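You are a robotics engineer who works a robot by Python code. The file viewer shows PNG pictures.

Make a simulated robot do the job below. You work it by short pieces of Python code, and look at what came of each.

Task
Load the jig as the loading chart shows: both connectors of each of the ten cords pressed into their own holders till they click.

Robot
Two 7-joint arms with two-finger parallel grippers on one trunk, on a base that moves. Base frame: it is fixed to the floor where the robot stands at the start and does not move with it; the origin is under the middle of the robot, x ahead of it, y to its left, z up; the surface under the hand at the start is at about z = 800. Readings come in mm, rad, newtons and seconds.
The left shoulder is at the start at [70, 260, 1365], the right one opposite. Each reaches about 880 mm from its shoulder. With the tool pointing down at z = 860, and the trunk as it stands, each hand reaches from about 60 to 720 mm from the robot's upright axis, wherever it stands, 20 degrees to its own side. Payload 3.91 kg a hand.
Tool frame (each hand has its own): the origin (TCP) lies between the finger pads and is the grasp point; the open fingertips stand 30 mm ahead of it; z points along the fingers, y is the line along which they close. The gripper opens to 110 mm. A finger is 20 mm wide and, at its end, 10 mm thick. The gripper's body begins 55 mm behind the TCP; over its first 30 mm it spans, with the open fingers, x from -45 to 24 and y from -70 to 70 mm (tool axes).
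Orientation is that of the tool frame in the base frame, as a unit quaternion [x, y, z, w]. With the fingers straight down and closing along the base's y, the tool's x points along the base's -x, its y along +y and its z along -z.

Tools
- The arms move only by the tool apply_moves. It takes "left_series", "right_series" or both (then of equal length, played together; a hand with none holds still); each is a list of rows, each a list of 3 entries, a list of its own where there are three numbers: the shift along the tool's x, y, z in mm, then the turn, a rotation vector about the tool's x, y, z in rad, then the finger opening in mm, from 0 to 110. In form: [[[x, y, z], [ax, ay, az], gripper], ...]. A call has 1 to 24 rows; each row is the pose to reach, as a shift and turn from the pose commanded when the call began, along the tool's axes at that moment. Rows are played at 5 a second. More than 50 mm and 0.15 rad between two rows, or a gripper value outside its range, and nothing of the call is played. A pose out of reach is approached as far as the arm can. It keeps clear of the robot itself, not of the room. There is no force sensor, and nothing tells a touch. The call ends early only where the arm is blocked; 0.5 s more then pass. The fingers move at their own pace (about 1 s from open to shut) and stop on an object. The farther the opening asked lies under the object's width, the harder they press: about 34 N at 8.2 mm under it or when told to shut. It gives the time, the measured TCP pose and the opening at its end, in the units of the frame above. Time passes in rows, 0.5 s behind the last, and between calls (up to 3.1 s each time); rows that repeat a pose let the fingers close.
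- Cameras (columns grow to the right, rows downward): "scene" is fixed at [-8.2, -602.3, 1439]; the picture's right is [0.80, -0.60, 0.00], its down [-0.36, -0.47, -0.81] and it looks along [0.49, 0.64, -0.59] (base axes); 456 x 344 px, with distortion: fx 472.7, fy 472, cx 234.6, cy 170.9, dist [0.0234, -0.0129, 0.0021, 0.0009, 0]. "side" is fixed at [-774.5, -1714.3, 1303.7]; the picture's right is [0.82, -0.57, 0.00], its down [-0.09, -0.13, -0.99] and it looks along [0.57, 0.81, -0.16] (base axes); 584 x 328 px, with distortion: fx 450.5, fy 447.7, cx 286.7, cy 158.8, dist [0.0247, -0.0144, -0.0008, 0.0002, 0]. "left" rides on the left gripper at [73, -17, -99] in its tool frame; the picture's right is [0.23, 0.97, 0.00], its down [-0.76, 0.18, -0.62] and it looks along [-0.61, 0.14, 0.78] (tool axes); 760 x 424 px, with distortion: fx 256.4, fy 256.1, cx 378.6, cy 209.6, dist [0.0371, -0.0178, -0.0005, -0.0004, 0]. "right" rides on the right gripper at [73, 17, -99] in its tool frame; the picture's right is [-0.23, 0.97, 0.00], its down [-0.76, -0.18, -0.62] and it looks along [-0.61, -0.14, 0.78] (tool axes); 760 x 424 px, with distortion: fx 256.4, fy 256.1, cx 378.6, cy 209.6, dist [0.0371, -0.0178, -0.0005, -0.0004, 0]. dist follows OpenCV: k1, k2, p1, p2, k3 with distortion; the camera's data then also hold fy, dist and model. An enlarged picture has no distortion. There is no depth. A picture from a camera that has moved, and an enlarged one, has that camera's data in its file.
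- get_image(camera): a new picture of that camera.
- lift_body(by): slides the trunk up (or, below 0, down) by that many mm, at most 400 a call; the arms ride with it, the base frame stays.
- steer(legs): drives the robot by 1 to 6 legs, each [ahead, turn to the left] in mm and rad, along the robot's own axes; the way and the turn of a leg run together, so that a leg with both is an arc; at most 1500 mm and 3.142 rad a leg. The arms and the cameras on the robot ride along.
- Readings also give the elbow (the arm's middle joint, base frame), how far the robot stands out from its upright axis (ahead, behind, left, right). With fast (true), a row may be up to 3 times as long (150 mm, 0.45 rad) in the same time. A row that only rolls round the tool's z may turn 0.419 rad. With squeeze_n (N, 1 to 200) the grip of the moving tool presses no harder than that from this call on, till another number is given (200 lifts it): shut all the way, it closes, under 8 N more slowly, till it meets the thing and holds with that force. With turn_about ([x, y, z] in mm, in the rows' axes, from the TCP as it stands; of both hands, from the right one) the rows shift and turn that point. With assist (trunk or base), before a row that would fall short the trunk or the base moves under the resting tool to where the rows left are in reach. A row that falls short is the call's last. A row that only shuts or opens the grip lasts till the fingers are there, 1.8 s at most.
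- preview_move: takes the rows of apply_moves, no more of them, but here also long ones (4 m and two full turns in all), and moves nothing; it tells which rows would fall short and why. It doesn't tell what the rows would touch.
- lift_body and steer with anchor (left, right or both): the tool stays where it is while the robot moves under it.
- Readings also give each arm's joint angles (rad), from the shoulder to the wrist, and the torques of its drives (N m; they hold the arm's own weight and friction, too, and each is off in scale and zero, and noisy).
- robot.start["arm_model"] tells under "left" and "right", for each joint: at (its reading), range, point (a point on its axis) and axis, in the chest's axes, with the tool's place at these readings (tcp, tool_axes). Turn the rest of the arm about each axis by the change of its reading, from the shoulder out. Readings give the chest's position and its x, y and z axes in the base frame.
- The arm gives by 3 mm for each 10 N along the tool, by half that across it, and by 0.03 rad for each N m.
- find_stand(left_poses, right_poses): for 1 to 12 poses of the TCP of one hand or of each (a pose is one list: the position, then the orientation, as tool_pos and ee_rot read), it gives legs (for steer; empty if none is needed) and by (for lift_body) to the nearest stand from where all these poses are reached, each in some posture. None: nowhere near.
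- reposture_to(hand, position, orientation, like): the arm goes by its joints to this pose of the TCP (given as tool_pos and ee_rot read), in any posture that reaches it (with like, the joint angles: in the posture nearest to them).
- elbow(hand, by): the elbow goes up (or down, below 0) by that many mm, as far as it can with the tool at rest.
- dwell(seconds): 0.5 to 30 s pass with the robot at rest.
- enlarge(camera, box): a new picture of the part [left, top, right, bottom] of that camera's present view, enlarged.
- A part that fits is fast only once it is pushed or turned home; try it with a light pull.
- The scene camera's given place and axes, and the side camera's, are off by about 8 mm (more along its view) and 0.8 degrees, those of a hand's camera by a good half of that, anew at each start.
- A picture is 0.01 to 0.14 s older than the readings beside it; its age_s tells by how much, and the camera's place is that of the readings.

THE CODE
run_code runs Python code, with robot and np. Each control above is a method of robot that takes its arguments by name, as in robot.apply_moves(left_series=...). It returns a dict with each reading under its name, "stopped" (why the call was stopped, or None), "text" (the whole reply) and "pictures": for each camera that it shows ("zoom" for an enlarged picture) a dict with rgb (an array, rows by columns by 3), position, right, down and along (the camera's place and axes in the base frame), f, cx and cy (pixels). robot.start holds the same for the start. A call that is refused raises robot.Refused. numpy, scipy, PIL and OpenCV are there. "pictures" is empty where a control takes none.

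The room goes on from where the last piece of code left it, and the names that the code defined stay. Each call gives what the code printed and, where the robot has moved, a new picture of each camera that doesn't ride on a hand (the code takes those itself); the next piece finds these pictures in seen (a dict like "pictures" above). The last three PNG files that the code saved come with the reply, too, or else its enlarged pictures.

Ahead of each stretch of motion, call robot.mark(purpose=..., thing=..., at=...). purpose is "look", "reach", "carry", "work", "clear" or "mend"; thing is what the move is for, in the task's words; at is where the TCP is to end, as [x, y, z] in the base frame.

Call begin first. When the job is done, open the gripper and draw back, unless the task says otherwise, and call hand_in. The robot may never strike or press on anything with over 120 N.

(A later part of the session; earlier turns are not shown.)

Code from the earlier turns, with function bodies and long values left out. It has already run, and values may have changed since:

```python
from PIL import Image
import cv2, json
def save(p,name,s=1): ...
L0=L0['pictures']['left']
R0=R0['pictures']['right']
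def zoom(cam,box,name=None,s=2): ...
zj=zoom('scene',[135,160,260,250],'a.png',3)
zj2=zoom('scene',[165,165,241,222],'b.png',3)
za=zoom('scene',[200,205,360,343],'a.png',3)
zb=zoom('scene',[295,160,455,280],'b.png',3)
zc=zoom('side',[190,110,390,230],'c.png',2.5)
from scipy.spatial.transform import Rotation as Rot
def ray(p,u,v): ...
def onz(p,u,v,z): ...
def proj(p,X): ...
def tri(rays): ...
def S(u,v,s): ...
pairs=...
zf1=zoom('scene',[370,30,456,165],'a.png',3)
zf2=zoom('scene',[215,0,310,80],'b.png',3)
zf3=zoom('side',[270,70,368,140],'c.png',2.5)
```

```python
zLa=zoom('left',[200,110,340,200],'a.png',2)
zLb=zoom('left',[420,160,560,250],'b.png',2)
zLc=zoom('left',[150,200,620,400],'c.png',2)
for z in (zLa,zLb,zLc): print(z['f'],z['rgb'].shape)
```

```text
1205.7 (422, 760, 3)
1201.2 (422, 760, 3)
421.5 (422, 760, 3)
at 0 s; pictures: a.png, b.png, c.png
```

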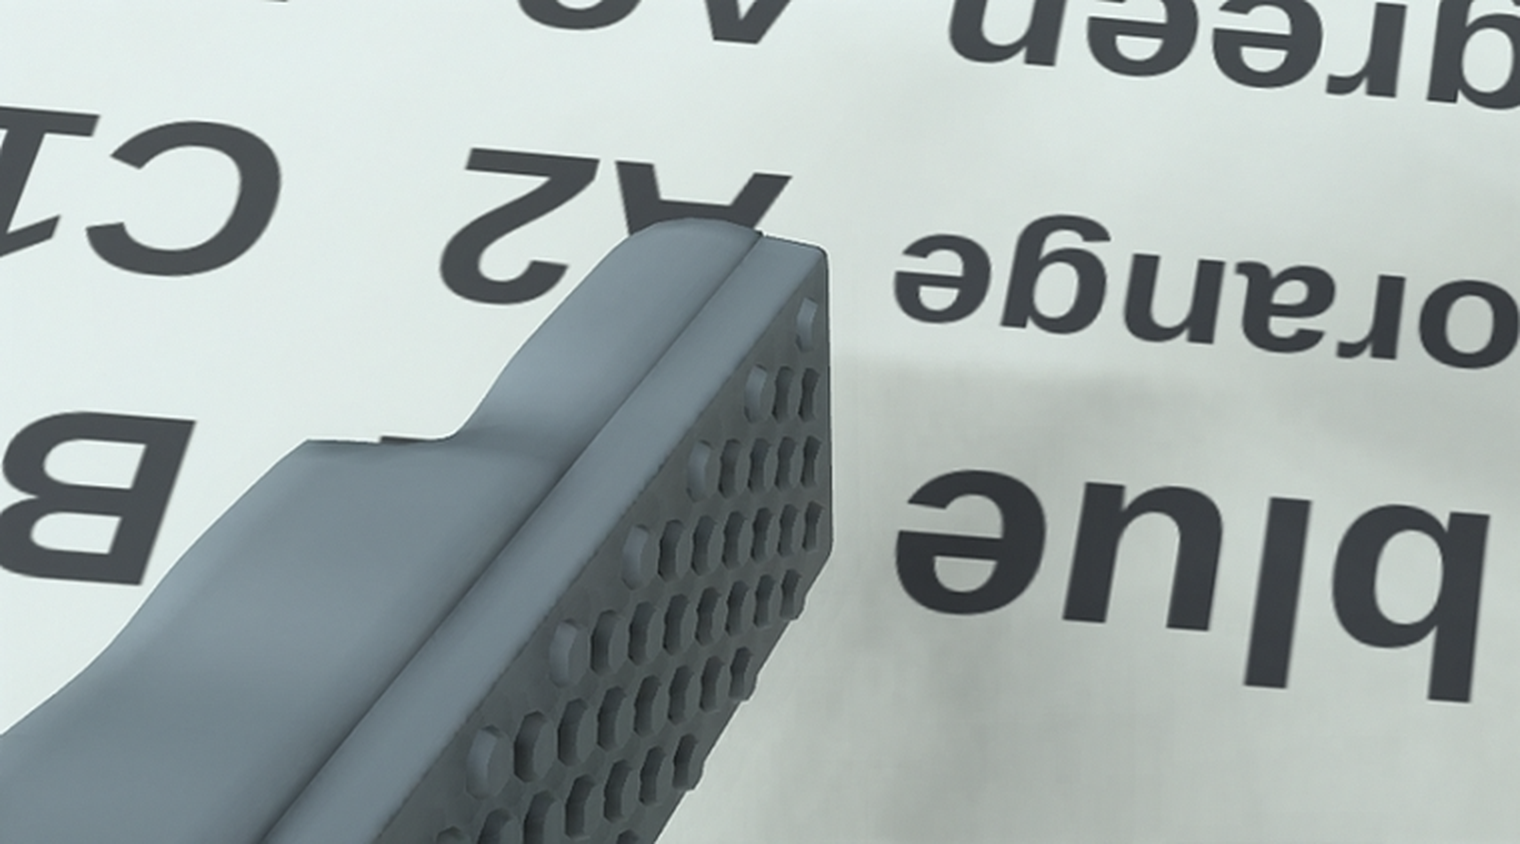

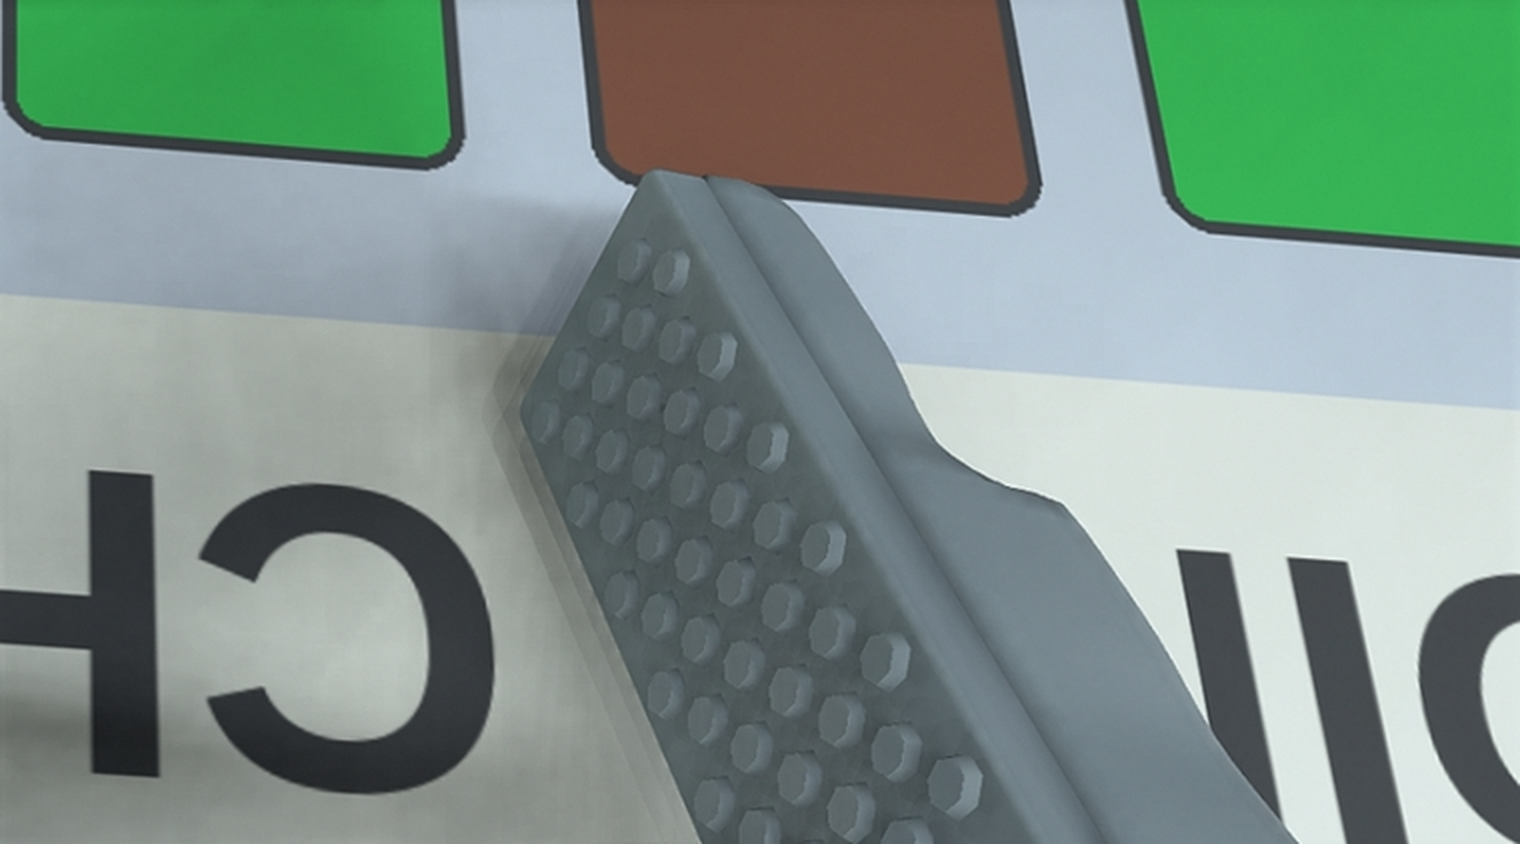

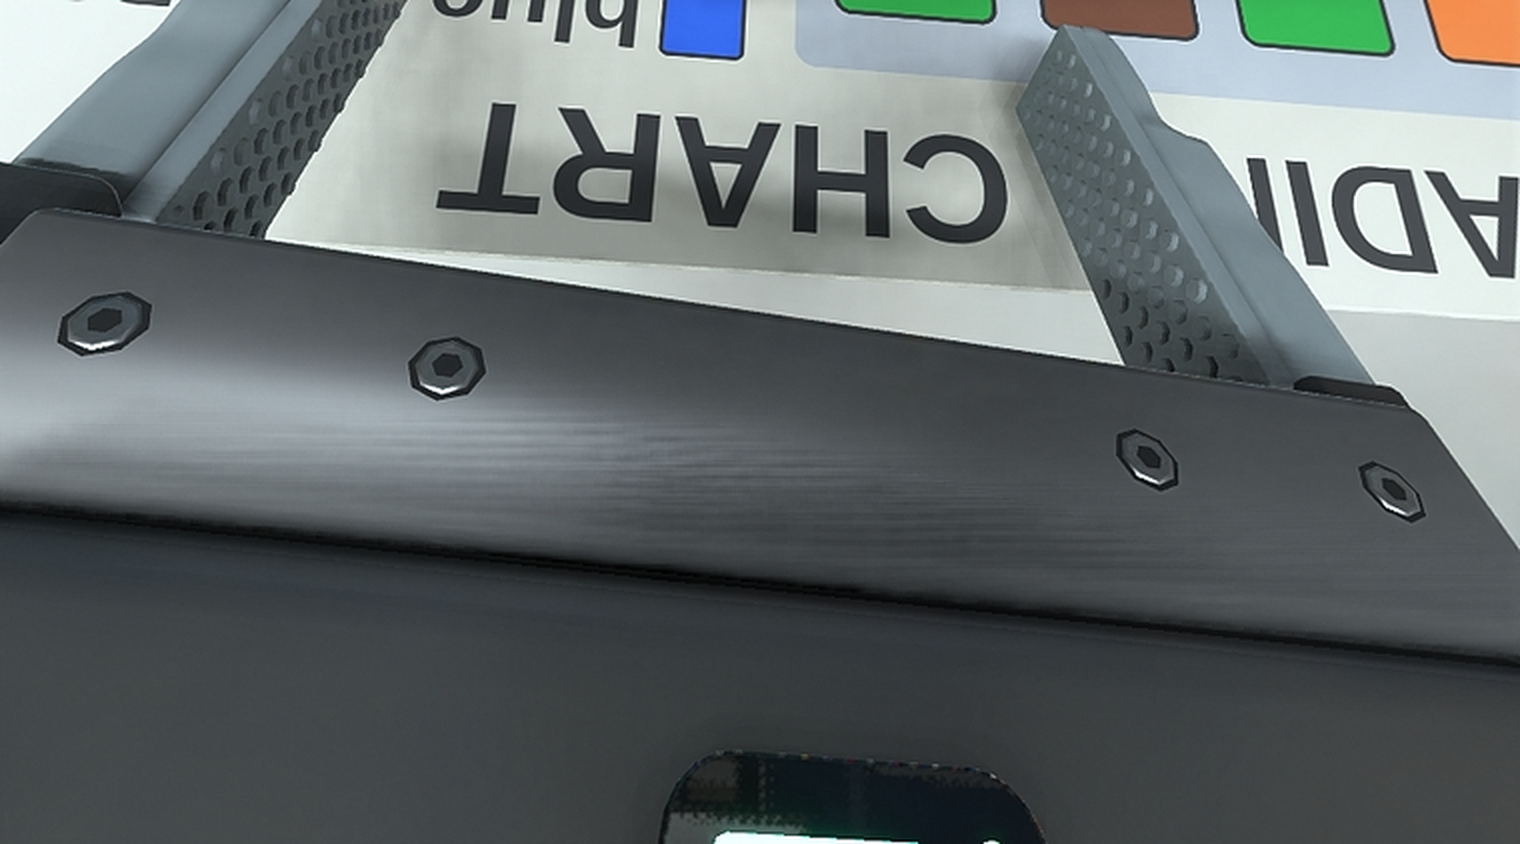

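```python
zRa=zoom('right',[190,150,330,240],'a.png',2)
zRb=zoom('right',[430,100,570,190],'b.png',2)
zRc=zoom('right',[130,200,620,400],'c.png',2)
for z in (zRa,zRb,zRc): print(z['f'],z['rgb'].shape)
```

```text
1202.7 (422, 760, 3)
1205.7 (422, 760, 3)
404.0 (422, 760, 3)
at 0 s; pictures: a.png, b.png, c.png
```

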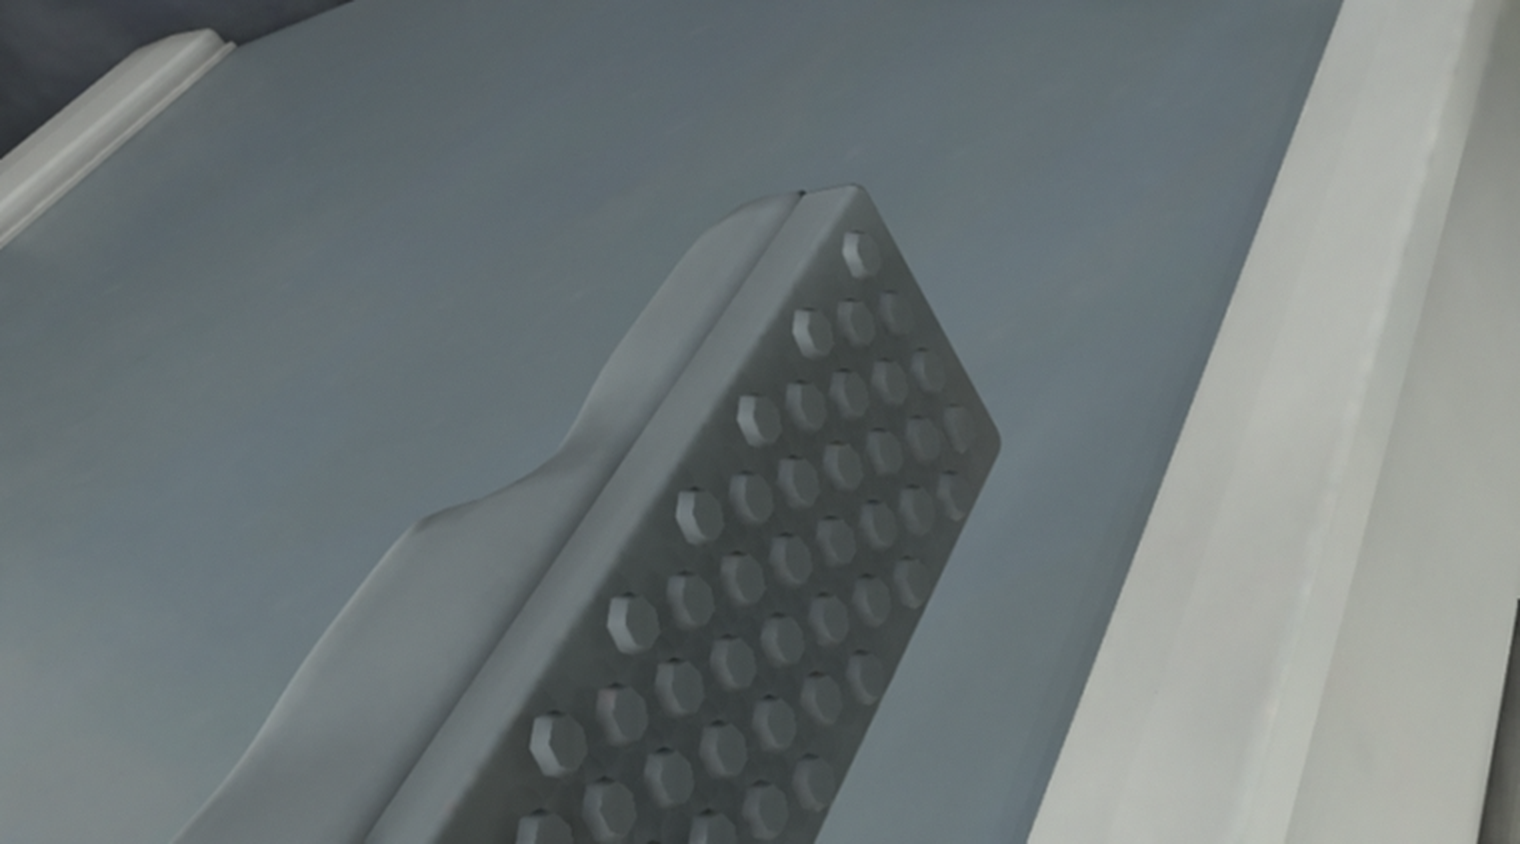

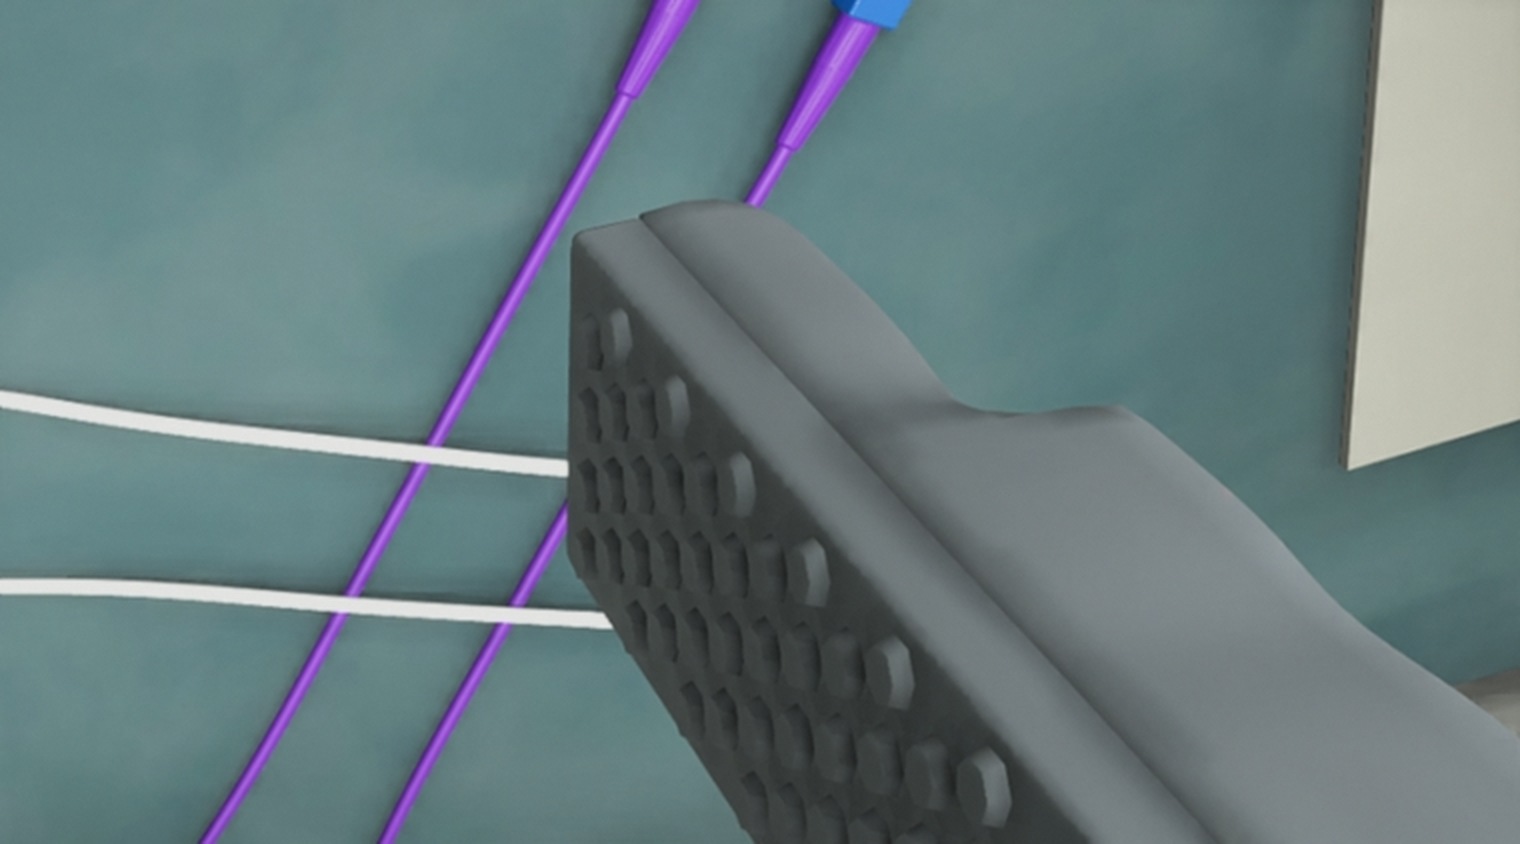

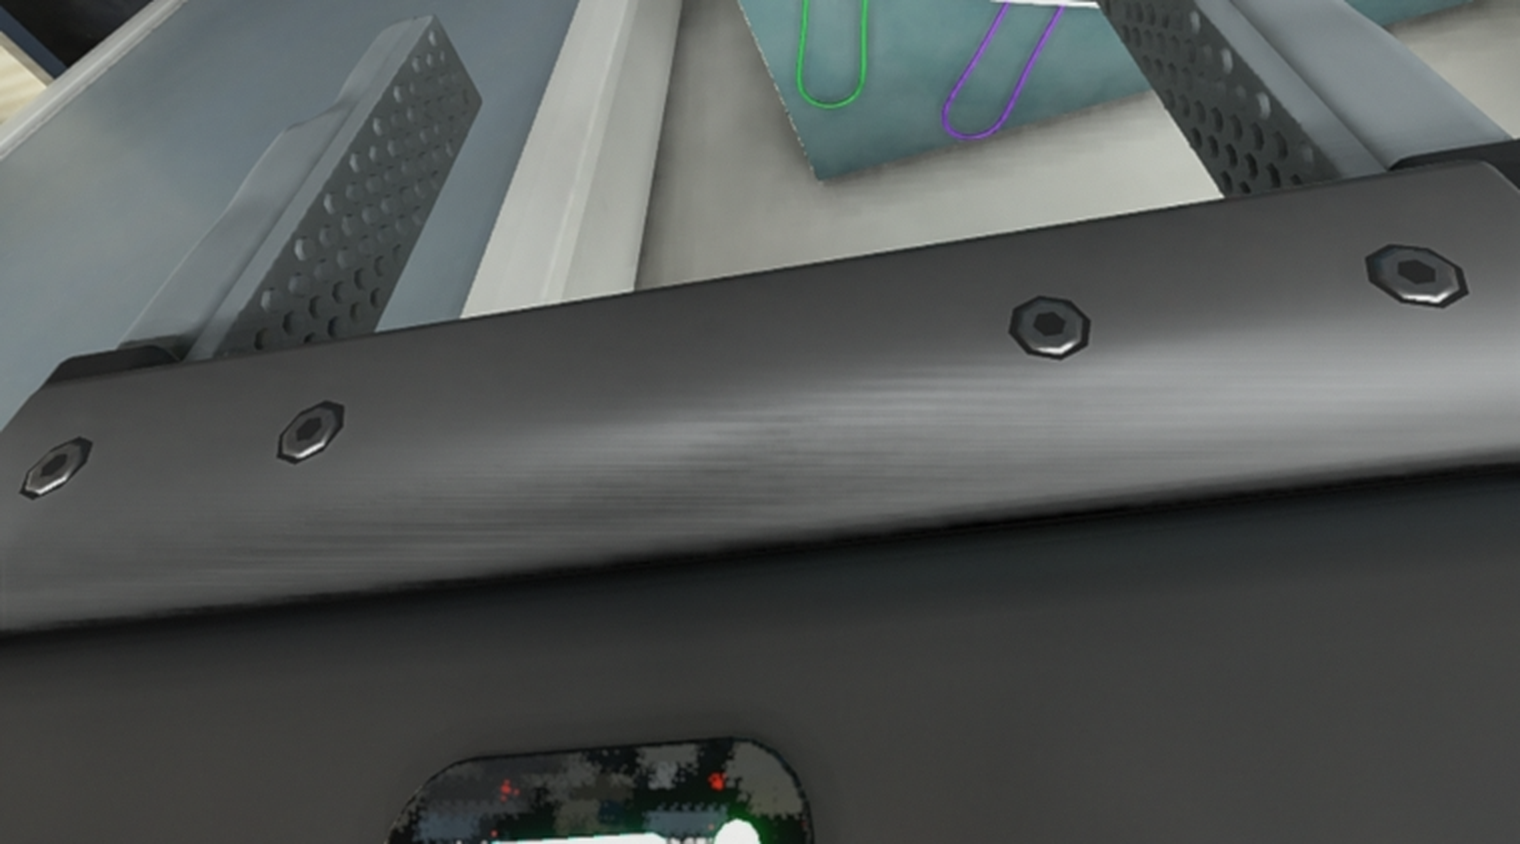

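```python
from scipy.optimize import least_squares
def pose_of(r,h): return np.array(r[h+'_tool_pos'],float),Rot.from_quat(r[h+'_ee_rot']).as_matrix()
def camR(p):
    M=np.stack([p['right'],p['down'],p['along']],1).astype(float)
    U,_,Vt=np.linalg.svd(M); return U@Vt
def norm_xy(p,u,v):
    o,d=ray(p,u,v); c=np.linalg.solve(np.stack([p['right'],p['down'],p['along']],1),d); return c[:2]/c[2]
def quad_fit(rgb,u,v,tol=40):
    im=cv2.GaussianBlur(rgb,(0,0),0.6).astype(np.float32)
    u=int(round(u));v=int(round(v))
    if not(2<u<im.shape[1]-3 and 2<v<im.shape[0]-3): return None
    c=np.median(im[v-2:v+3,u-2:u+3].reshape(-1,3),0)
    k=3
    big=cv2.resize(im,None,fx=k,fy=k,interpolation=cv2.INTER_CUBIC)
    m=(np.linalg.norm(big-c,axis=2)<tol).astype(np.uint8)
    n,lab=cv2.connectedComponents(m,connectivity=4); l=lab[v*k+1,u*k+1]
    if l==0: return None
    cs,_=cv2.findContours((lab==l).astype(np.uint8),cv2.RETR_EXTERNAL,cv2.CHAIN_APPROX_NONE)
    c=max(cs,key=len); pts=c[:,0].astype(float)
    if pts.min()<1 or pts[:,0].max()>big.shape[1]-2 or pts[:,1].max()>big.shape[0]-2: return None
    hull=cv2.convexHull(c)
    for e in np.linspace(0.01,0.12,30):
        ap=cv2.approxPolyDP(hull,e*cv2.arcLength(hull,True),True)[:,0].astype(float)
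        if len(ap)==4: break
    if len(ap)!=4: return None
    lines=[]
    for i in range(4):
        a,b=ap[i],ap[(i+1)%4];d=b-a;Ln=np.linalg.norm(d);d/=Ln;nn=np.array([-d[1],d[0]])
        t=(pts-a)@d/Ln;s=(pts-a)@nn
        sel=(t>0.2)&(t<0.8)&(abs(s)<0.15*Ln)
        if sel.sum()<5: return None
        vx,vy,x0,y0=cv2.fitLine(pts[sel].astype(np.float32),cv2.DIST_HUBER,0,0.01,0.01).ravel()
        lines.append(np.cross([x0,y0,1],[x0+vx,y0+vy,1]))
    C=np.array([np.cross(lines[i-1],lines[i]) for i in range(4)]);C=C/C[:,2:]
    X=np.cross(np.cross(C[0],C[2]),np.cross(C[1],C[3]));X=X[:2]/X[2]
    return (X+.5)/k-.5,(C[:,:2]+.5)/k-.5
# OBS: dict(cam, xy, pid, frame(None=world or hand), stop id, sigma)
STOPS={0:{h:pose_of(robot.start,h) for h in('left','right')}}
NOMCAM={}
for c in('scene','side'):
    p=robot.start['pictures'][c];NOMCAM[c]=(np.array(p['position'],float),camR(p))
for h,p in(('left',L0),('right',R0)):
    t,R=STOPS[0][h];NOMCAM[h]=(R.T@(p['position']-t),R.T@camR(p))
    print(h,NOMCAM[h][0],np.round(NOMCAM[h][1].T,4).tolist())
OBS=[]
def add(cam,p,u,v,pid,frame=None,stop=0,s=1,px=0.6):
    uu,vv=S(u,v,s);OBS.append(dict(cam=cam,xy=norm_xy(p,uu,vv),pid=pid,frame=frame,stop=stop,sig=px/p['f']))
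# tool points: ('tip',sx,sy,w) ; ('scr',i)
w=110
add('left',zLa,828,248,('tip',1,-1,w),'left',s=2,px=1.5);add('left',zLa,833,553,('tip',-1,-1,w),'left',s=2,px=2)
add('left',zLb,651,168,('tip',1,1,w),'left',s=2,px=1.5);add('left',zLb,518,411,('tip',-1,1,w),'left',s=2,px=2)
add('right',zRa,860,182,('tip',1,-1,w),'right',s=2,px=1.5);add('right',zRa,1003,443,('tip',-1,-1,w),'right',s=2,px=2)
add('right',zRb,572,235,('tip',1,1,w),'right',s=2,px=1.5);add('right',zRb,566,552,('tip',-1,1,w),'right',s=2,px=2)
for i,(u,v) in enumerate([(104,320),(447,365),(1148,457),(1392,489)]): add('left',zLc,u,v,('scr',i),'left',s=2)
for i,(u,v) in enumerate([(55,465),(309,429),(1049,324),(1415,272)]): add('right',zRc,u,v,('scr',i),'right',s=2)
for i,(u,v) in enumerate([(976,438),(863,394),(610,294),(514,256)]): add('scene',zf1,u,v,('scr',i),'right',s=3)
add('scene',zf2,647,329,('scr',0),'left',s=3)
for i,(u,v) in enumerate([(953,492),(915,489),(823,481),(787,479)]): add('side',zf3,u,v,('scr',i),'right',s=2.5)
for i,(u,v) in enumerate([(475,559),(446,554),(379,549),(352,545)]): add('side',zf3,u,v,('scr',i),'left',s=2.5,px=1.2)
add('scene',zf1,461,691,('tip',1,1,w),'right',s=3,px=1);add('scene',zf1,527,660,('tip',-1,1,w),'right',s=3,px=1);add('scene',zf1,963,944,('tip',1,-1,w),'right',s=3,px=1)
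add('scene',zf2,329,710,('tip',1,1,w),'left',s=3,px=1);add('scene',zf2,416,684,('tip',-1,1,w),'left',s=3,px=1)
add('side',zf3,795,729,('tip',1,1,w),'right',s=2.5,px=1.2);add('side',zf3,832,726,('tip',-1,1,w),'right',s=2.5,px=1.2);add('side',zf3,996,756,('tip',1,-1,w),'right',s=2.5,px=1.2)
zs1=zoom('scene',[160,40,275,175],'a.png',3)
zs2=zoom('side',[250,130,312,180],'b.png',2.5)
zr1=zoom('right',[370,0,560,110],'c.png',2)
zl1=zoom('left',[340,0,720,210]); zr2=zoom('right',[640,0,759,70])
```

```text
left [ 74.6 -17.3 -99.1] [[0.2308, 0.973, 0.0005], [-0.76, 0.1806, -0.6243], [-0.6076, 0.1438, 0.7812]]
right [ 74.   16.3 -98.9] [[-0.2266, 0.974, 0.0006], [-0.7609, -0.1767, -0.6244], [-0.608, -0.1419, 0.7811]]
at 0 s; pictures: a.png, b.png, c.png
```

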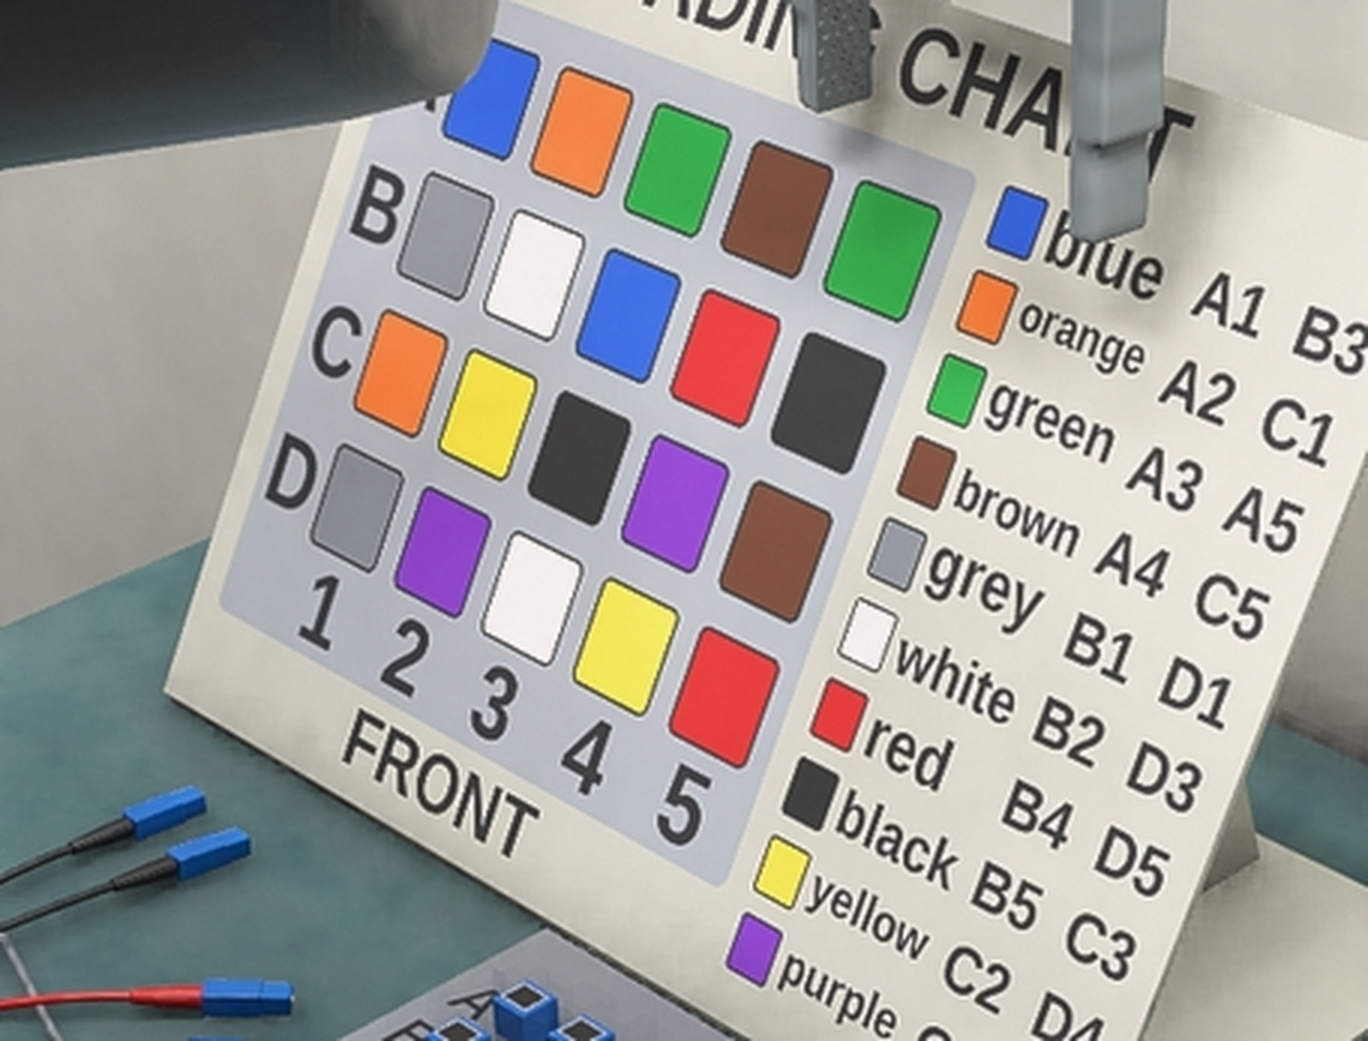

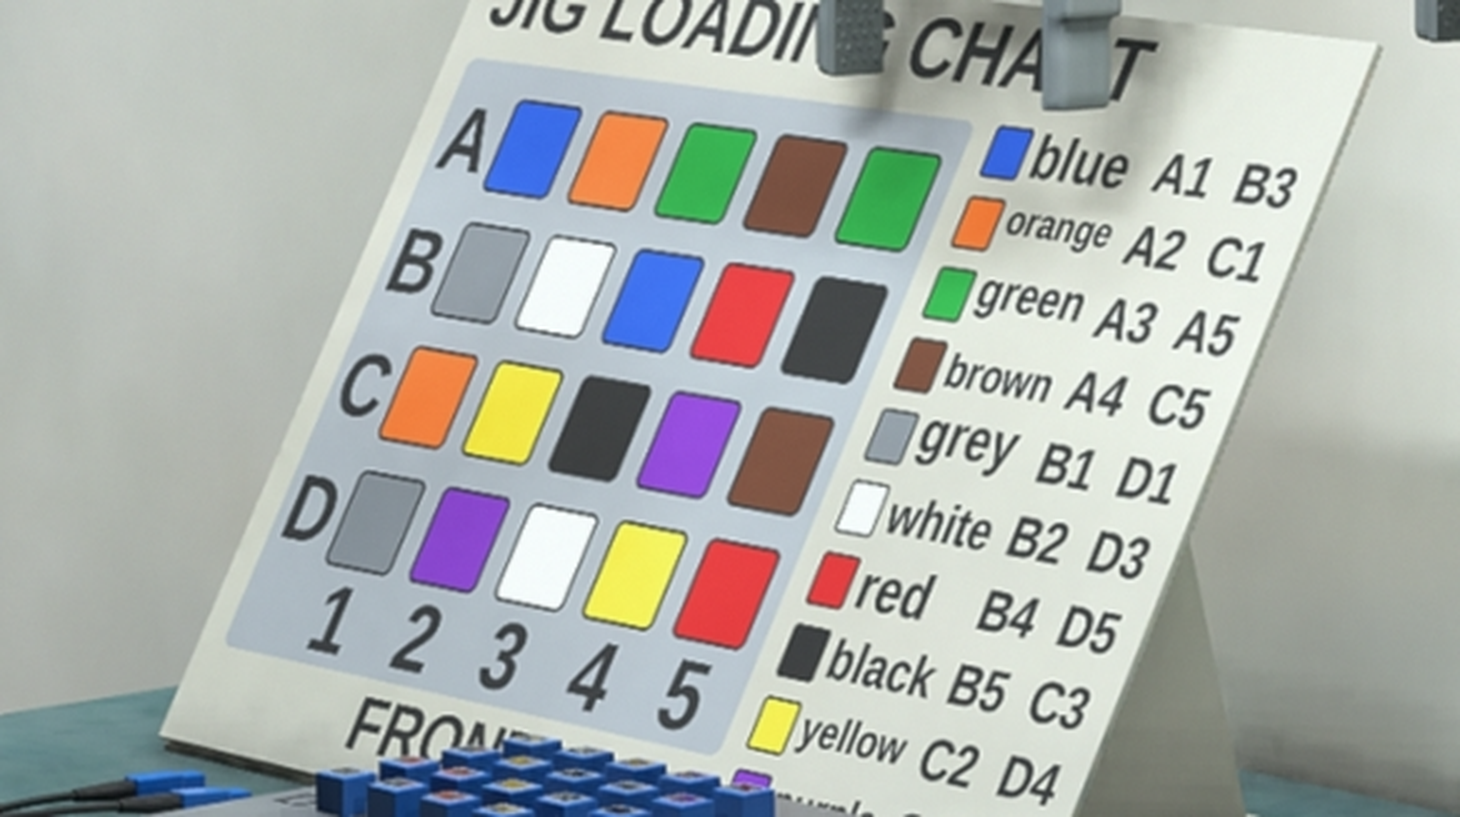

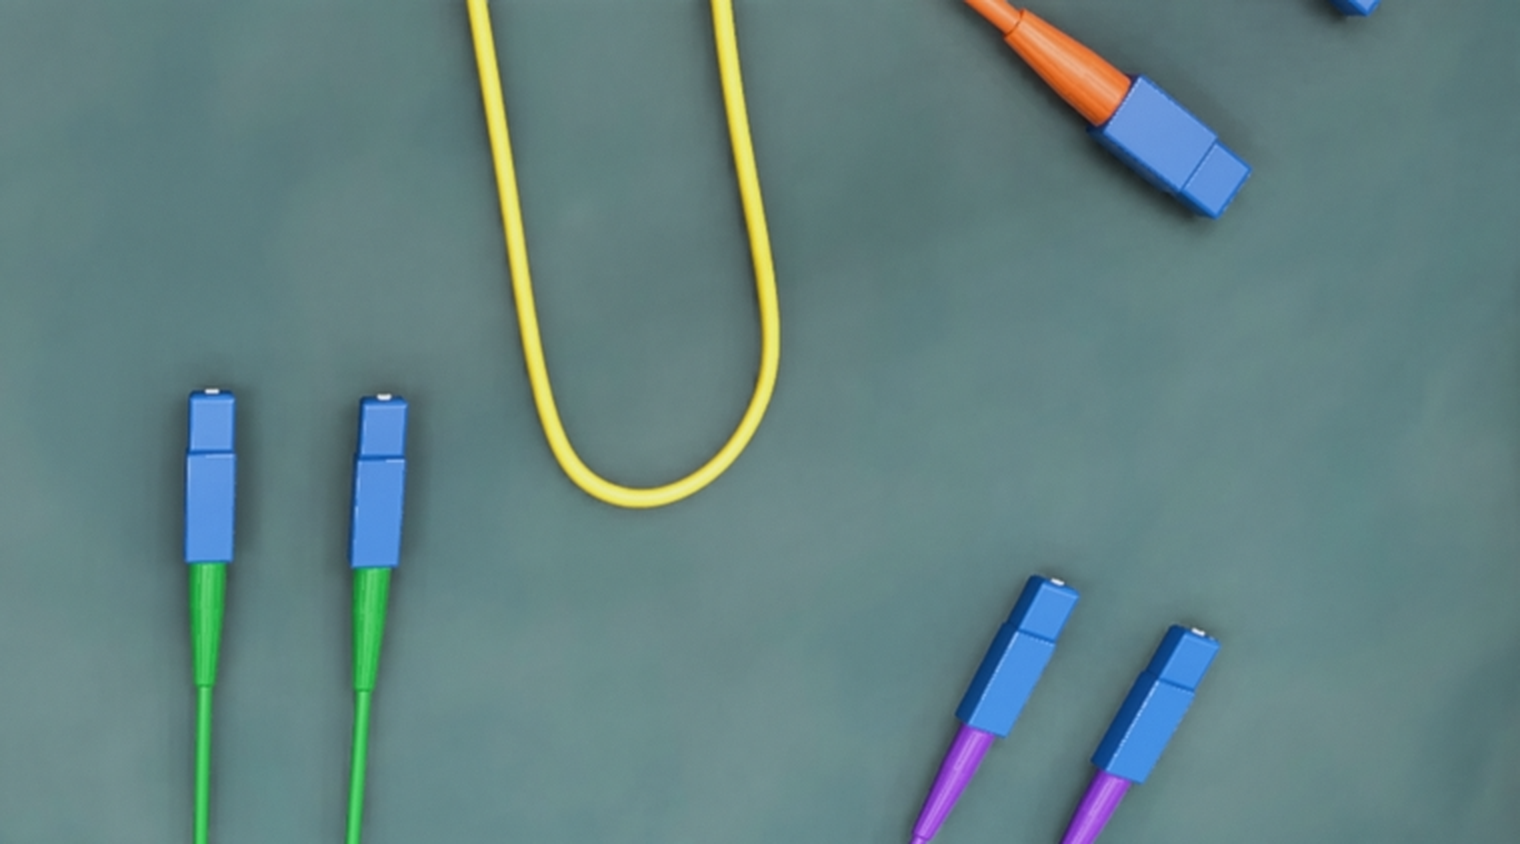

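```python
def mount(sg):
    r=np.array([sg*0.2287,0.9735,0]);a=np.array([-0.6078,sg*0.1428,0.7812]);r/=np.linalg.norm(r);a-=r*(a@r);a/=np.linalg.norm(a)
    return np.array([73.0,-sg*17.15,-99.0]),np.stack([r,np.cross(a,r),a],1)
NOMCAM['left']=mount(1);NOMCAM['right']=mount(-1)
def tool_from_pic(p,h):
    Rt=camR(p)@NOMCAM[h][1].T
    return np.array(p['position'])-Rt@NOMCAM[h][0],Rt
STOPS[0]={'left':tool_from_pic(L0,'left'),'right':tool_from_pic(R0,'right')}
print(STOPS[0]['left'][0],STOPS[0]['right'][0])
def addq(cam,p,u,v,pid,s=1,stop=0,px=0.25,tol=40):
    uu,vv=S(u,v,s);q=quad_fit(p['rgb'],uu,vv,tol)
    if q is None or np.linalg.norm(q[0]-[uu,vv])>8: print('miss',cam,pid);return
    add(cam,p,q[0][0],q[0][1],pid,stop=stop,px=px)
def grid_pts(c4):
    H=cv2.getPerspectiveTransform(np.float32([[0,0],[4,0],[0,3],[4,3]]),np.float32(c4))
    return {(i,j):cv2.perspectiveTransform(np.float32([[[j,i]]]),H)[0,0] for i in range(4) for j in range(5)}
for (i,j),(u,v) in grid_pts([(491,99),(883,250),(357,507),(724,697)]).items():
    if (i,j)!=(0,0): addq('scene',zs1,u,v,('ch',i,j),3)
for (i,j),(u,v) in grid_pts([(532,149),(888,199),(375,523),(727,593)]).items(): addq('side',zs2,u,v,('ch',i,j),2.5)
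def retarget(p0,u,v,s,p1):
    o,d=ray(p0,*S(u,v,s));return proj(p1,o+d*500)[0]
c4=[retarget(L0,u,v,2,zl1) for u,v in[(1337,348),(864,309),(1228,85),(855,44)]]
for (i,j),(u,v) in grid_pts(c4).items():
    if (i,j)!=(0,3): addq('left',zl1,u,v,('ch',i,j),1)
for k,(u,v) in enumerate([(1017,222),(987,307),(957,390),(927,473),(897,554),(868,635),(840,715),(811,793),(782,872),(754,950)]): addq('scene',zs1,u,v,('lg',k),3)
for k,(u,v) in enumerate([(1006,153),(978,223),(949,294),(920,365),(891,437),(862,508),(833,580),(803,652),(774,725)]): addq('side',zs2,u,v,('lg',k),2.5)
for k,(u,v) in enumerate([(736,351),(740,289),(744,232),(747,181),(750,133),(753,90),(756,49)]):
    uu,vv=retarget(L0,u,v,2,zl1);addq('left',zl1,uu,vv,('lg',k),1)
for k,(u,v) in {6:(1492,67),7:(1463,37),8:(1436,10)}.items():
    uu,vv=retarget(R0,u,v,2,zr2);addq('right',zr2,uu,vv,('lg',k),1,px=0.6)
for (i,j),(u,v) in grid_pts([(574,85),(1130,428),(93,350),(645,728)]).items(): addq('scene',zj2,u,v,('h',i,j),3,tol=60)
for k,(u,v) in {'gr2':(211,391),'gr1':(383,397),'pu2':(1057,582),'pu1':(1198,632)}.items(): add('right',zr1,u,v,('w',k),s=2)
for k,(u,v) in {'gr1':(339,848),'gr2':(420,949),'pu1':(105,366),'pu2':(138,448)}.items(): add('scene',zb,u,v,('w',k),s=3)
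for k in('yel1','yel2','gr1','gr2','pu1','plateFR','plateBR','plateFL'):
    a,b=pairs[k]
    if k[:2] not in('gr','pu'): add('scene',a[0],a[1],a[2],('w',k),s=3)
    add('side',b[0],b[1],b[2],('w',k),s=2.5,px=1.5)
add('scene',zf1,216,258,('w','chTR'),s=3);add('side',zs2,1381,45,('w','chTR'),s=2.5)
add('scene',zs1,163,691,('w','chBL'),s=3);add('side',zs2,160,736,('w','chBL'),s=2.5)
add('side',zs2,531,741,('h',0,0),s=2.5,px=1.5);add('side',zs2,746,786,('h',0,4),s=2.5,px=1.5);add('side',zs2,346,771,('h',3,0),s=2.5,px=1.5)
CAMS=['scene','side','left','right']
PAR={'cam':np.zeros(24),'tip':np.array([10,30,0.]),'scr':np.array([18,-62,45,27.]),'jig':np.array([400,90,860,0.14,23,23.]),'chart':np.array([600,280,1000,0,0.6,0,40,45.])}
WP={}
def real_cam(c,P=None):
    P=P or PAR;k=CAMS.index(c);d=P['cam'][6*k:6*k+6]
    return NOMCAM[c][0]+d[:3],Rot.from_rotvec(d[3:]).as_matrix()@NOMCAM[c][1]
def holder(i,j,P=None):
    x,y,z,a,px_,py_=(P or PAR)['jig'];ex=np.array([np.cos(a),np.sin(a),0]);ey=np.array([-np.sin(a),np.cos(a),0])
    return np.array([x,y,z])-i*px_*ex-j*py_*ey
def point(pid,P,W):
    if pid[0]=='tip': return np.array([pid[1]*P['tip'][0],pid[2]*(pid[3]/2+P['tip'][2]),P['tip'][1]])
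    if pid[0]=='scr': s=P['scr'];return np.array([s[0],[-s[2],-s[3],s[3],s[2]][pid[1]],s[1]])
    if pid[0]=='h': return holder(pid[1],pid[2],P)
    if pid[0]=='ch':
        c=P['chart'];R=Rot.from_euler('xyz',c[3:6]).as_matrix();return c[:3]+R@np.array([0,-pid[2]*c[6],-pid[1]*c[7]])
    return W[pid]
def cam_world(c,stop,P=None):
    t,R=real_cam(c,P)
    if c in('left','right'):
        tt,Rt=STOPS[stop][c];return tt+Rt@t,Rt@R
    return t,R
def bundle(show=3):
    for o in OBS:
        if o['pid'][0] in('lg','w') and o['pid'] not in WP:
            rs=[]
            for q in OBS:
                if q['pid']==o['pid']:
                    t,R=cam_world(q['cam'],q['stop']);d=R@np.r_[q['xy'],1];rs.append((t,d/np.linalg.norm(d)))
            if len(rs)>1: WP[o['pid']]=tri(rs)[0]
    use=[o for o in OBS if o['pid'][0] not in('lg','w') or o['pid'] in WP]
    keys=list(PAR);wk=list(WP)
    def unpack(x):
        P={};n=0
        for k in keys: P[k]=x[n:n+len(PAR[k])];n+=len(PAR[k])
        return P,{k:x[n+3*i:n+3*i+3] for i,k in enumerate(wk)}
    def res(x):
        P,W=unpack(x);r=[];cache={}
        for o in use:
            X=point(o['pid'],P,W)
            if o['frame']: tt,Rt=STOPS[o['stop']][o['frame']];X=tt+Rt@X
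            key=(o['cam'],o['stop'])
            if key not in cache: cache[key]=cam_world(*key,P)
            t,R=cache[key];c=R.T@(X-t);r.append((c[:2]/c[2]-o['xy'])/o['sig'])
        pr=[P['cam']/np.array(([8]*3+[.014]*3)*2+([4]*3+[.008]*3)*2),(P['tip']-[10,30,0])/[.5,.7,.5],[P['chart'][3]/0.002]]
        return np.concatenate(r+pr)
    x0=np.concatenate([PAR[k] for k in keys]+[WP[k] for k in wk])
    s=least_squares(res,x0,x_scale='jac',loss='soft_l1',f_scale=2,max_nfev=60)
    P,W=unpack(s.x);PAR.update(P);WP.update(W)
    r=s.fun[:2*len(use)].reshape(-1,2);print('rms',np.sqrt((r**2).mean()))
    for o,rr in zip(use,r):
        if np.linalg.norm(rr)>show: print(o['cam'],o['stop'],o['pid'],rr)
    sd=np.sqrt(np.diag(np.linalg.pinv(s.jac.T@s.jac)));SD,_=unpack(sd)
    for k in keys: print(k,np.round(PAR[k],4).tolist(),'\n   sd',np.round(SD[k],3).tolist())
bundle()
for k,v in WP.items(): print(k,v)
```

```text
[ 594.5  149.9 1071.8] [ 496.  -268.8 1125.1]
rms 0.8091655034977782
side 0 ('h', 0, 0) [ 0.8 -6. ]
side 0 ('h', 0, 4) [-0.5 -5.2]
side 0 ('h', 3, 0) [ 1.  -5.8]
cam [-1.6353, 2.5381, -1.0542, 0.0219, 0.0085, 0.0027, 4.3819, 0.3355, -7.4879, -0.0036, -0.0057, -0.0003, 0.6095, 0.1667, 3.1137, -0.001, -0.0019, 0.0085, -6.6827, 0.3352, 4.731, -0.004, 0.0006, -0.0047] 
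   sd [1.506, 0.443, 1.415, 0.001, 0.002, 0.001, 3.258, 1.799, 2.462, 0.001, 0.002, 0.001, 0.324, 0.107, 0.99, 0.001, 0.002, 0.001, 0.307, 0.101, 0.986, 0.001, 0.002, 0.001]
tip [9.6953, 31.063, 0.6487] 
   sd [0.091, 0.935, 0.164]
scr [23.8199, -62.5535, 46.086, 25.3104] 
   sd [0.26, 0.972, 0.162, 0.097]
jig [403.6729, 102.7946, 865.9536, 0.1307, 23.7116, 23.6212] 
   sd [3.075, 5.148, 4.31, 0.001, 0.178, 0.176]
chart [571.1962, 363.5373, 1001.4638, -0.001, 0.5174, 0.1294, 44.1849, 46.5257] 
   sd [0.32, 0.34, 0.997, 0.001, 0.002, 0.001, 0.063, 0.059]
('lg', 0) [ 610.2  145.9 1019.8]
('lg', 1) [597.9 144.3 998.2]
('lg', 2) [585.7 142.6 976.6]
('lg', 3) [573.5 141.1 954.9]
('lg', 4) [561.3 139.4 933.4]
('lg', 5) [549.  137.7 911.7]
('lg', 6) [536.8 136.2 890.2]
('lg', 7) [524.5 134.7 868.4]
('lg', 8) [512.2 133.  846.9]
('w', 'gr2') [ 485.4 -241.1  801.6]
('w', 'gr1') [ 493.2 -211.   801.7]
('w', 'pu2') [552.1 -90.  801.1]
('w', 'pu1') [567.2 -63.1 801.6]
('w', 'yel1') [ 266.8 -175.3  802.1]
('w', 'yel2') [ 273.9 -205.8  801.4]
('w', 'plateFR') [300.2 -29.8 853.4]
('w', 'plateBR') [458.   -6.4 850.1]
('w', 'plateFL') [287.2 138.2 839.6]
('w', 'chTR') [ 652.9   12.  1063.8]
('w', 'chBL') [451.3 410.9 803.5]
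at 0 s; pictures: none, as the robot has not moved
```

```python
OBS=[o for o in OBS if not(o['cam']=='side' and (o['pid'][0]=='h' or str(o['pid'][1]).startswith('plate')))]
for k in('plateFR','plateBR','plateFL'): WP.pop(('w',k))
OBS=[o for o in OBS if not str(o['pid'][1]).startswith('plate')]
zsj=zoom('side',[240,168,298,198],'a.png',2.5);print(zsj['f'])
def crop(p,box,name,s=8):
    l,t,r,b=box
    Image.fromarray(p['rgb'][t:b,l:r]).resize(((r-l)*s,(b-t)*s),Image.BICUBIC).save(name)
zh=zoom('scene',[190,195,215,215],'b.png',3);print(zh['f'])
zcn=zoom('scene',[328,245,368,275],'c.png',3);print(zcn['f'])
```

```text
4535.1
7329.8
5409.7
at 0 s; pictures: a.png, b.png, c.png
```

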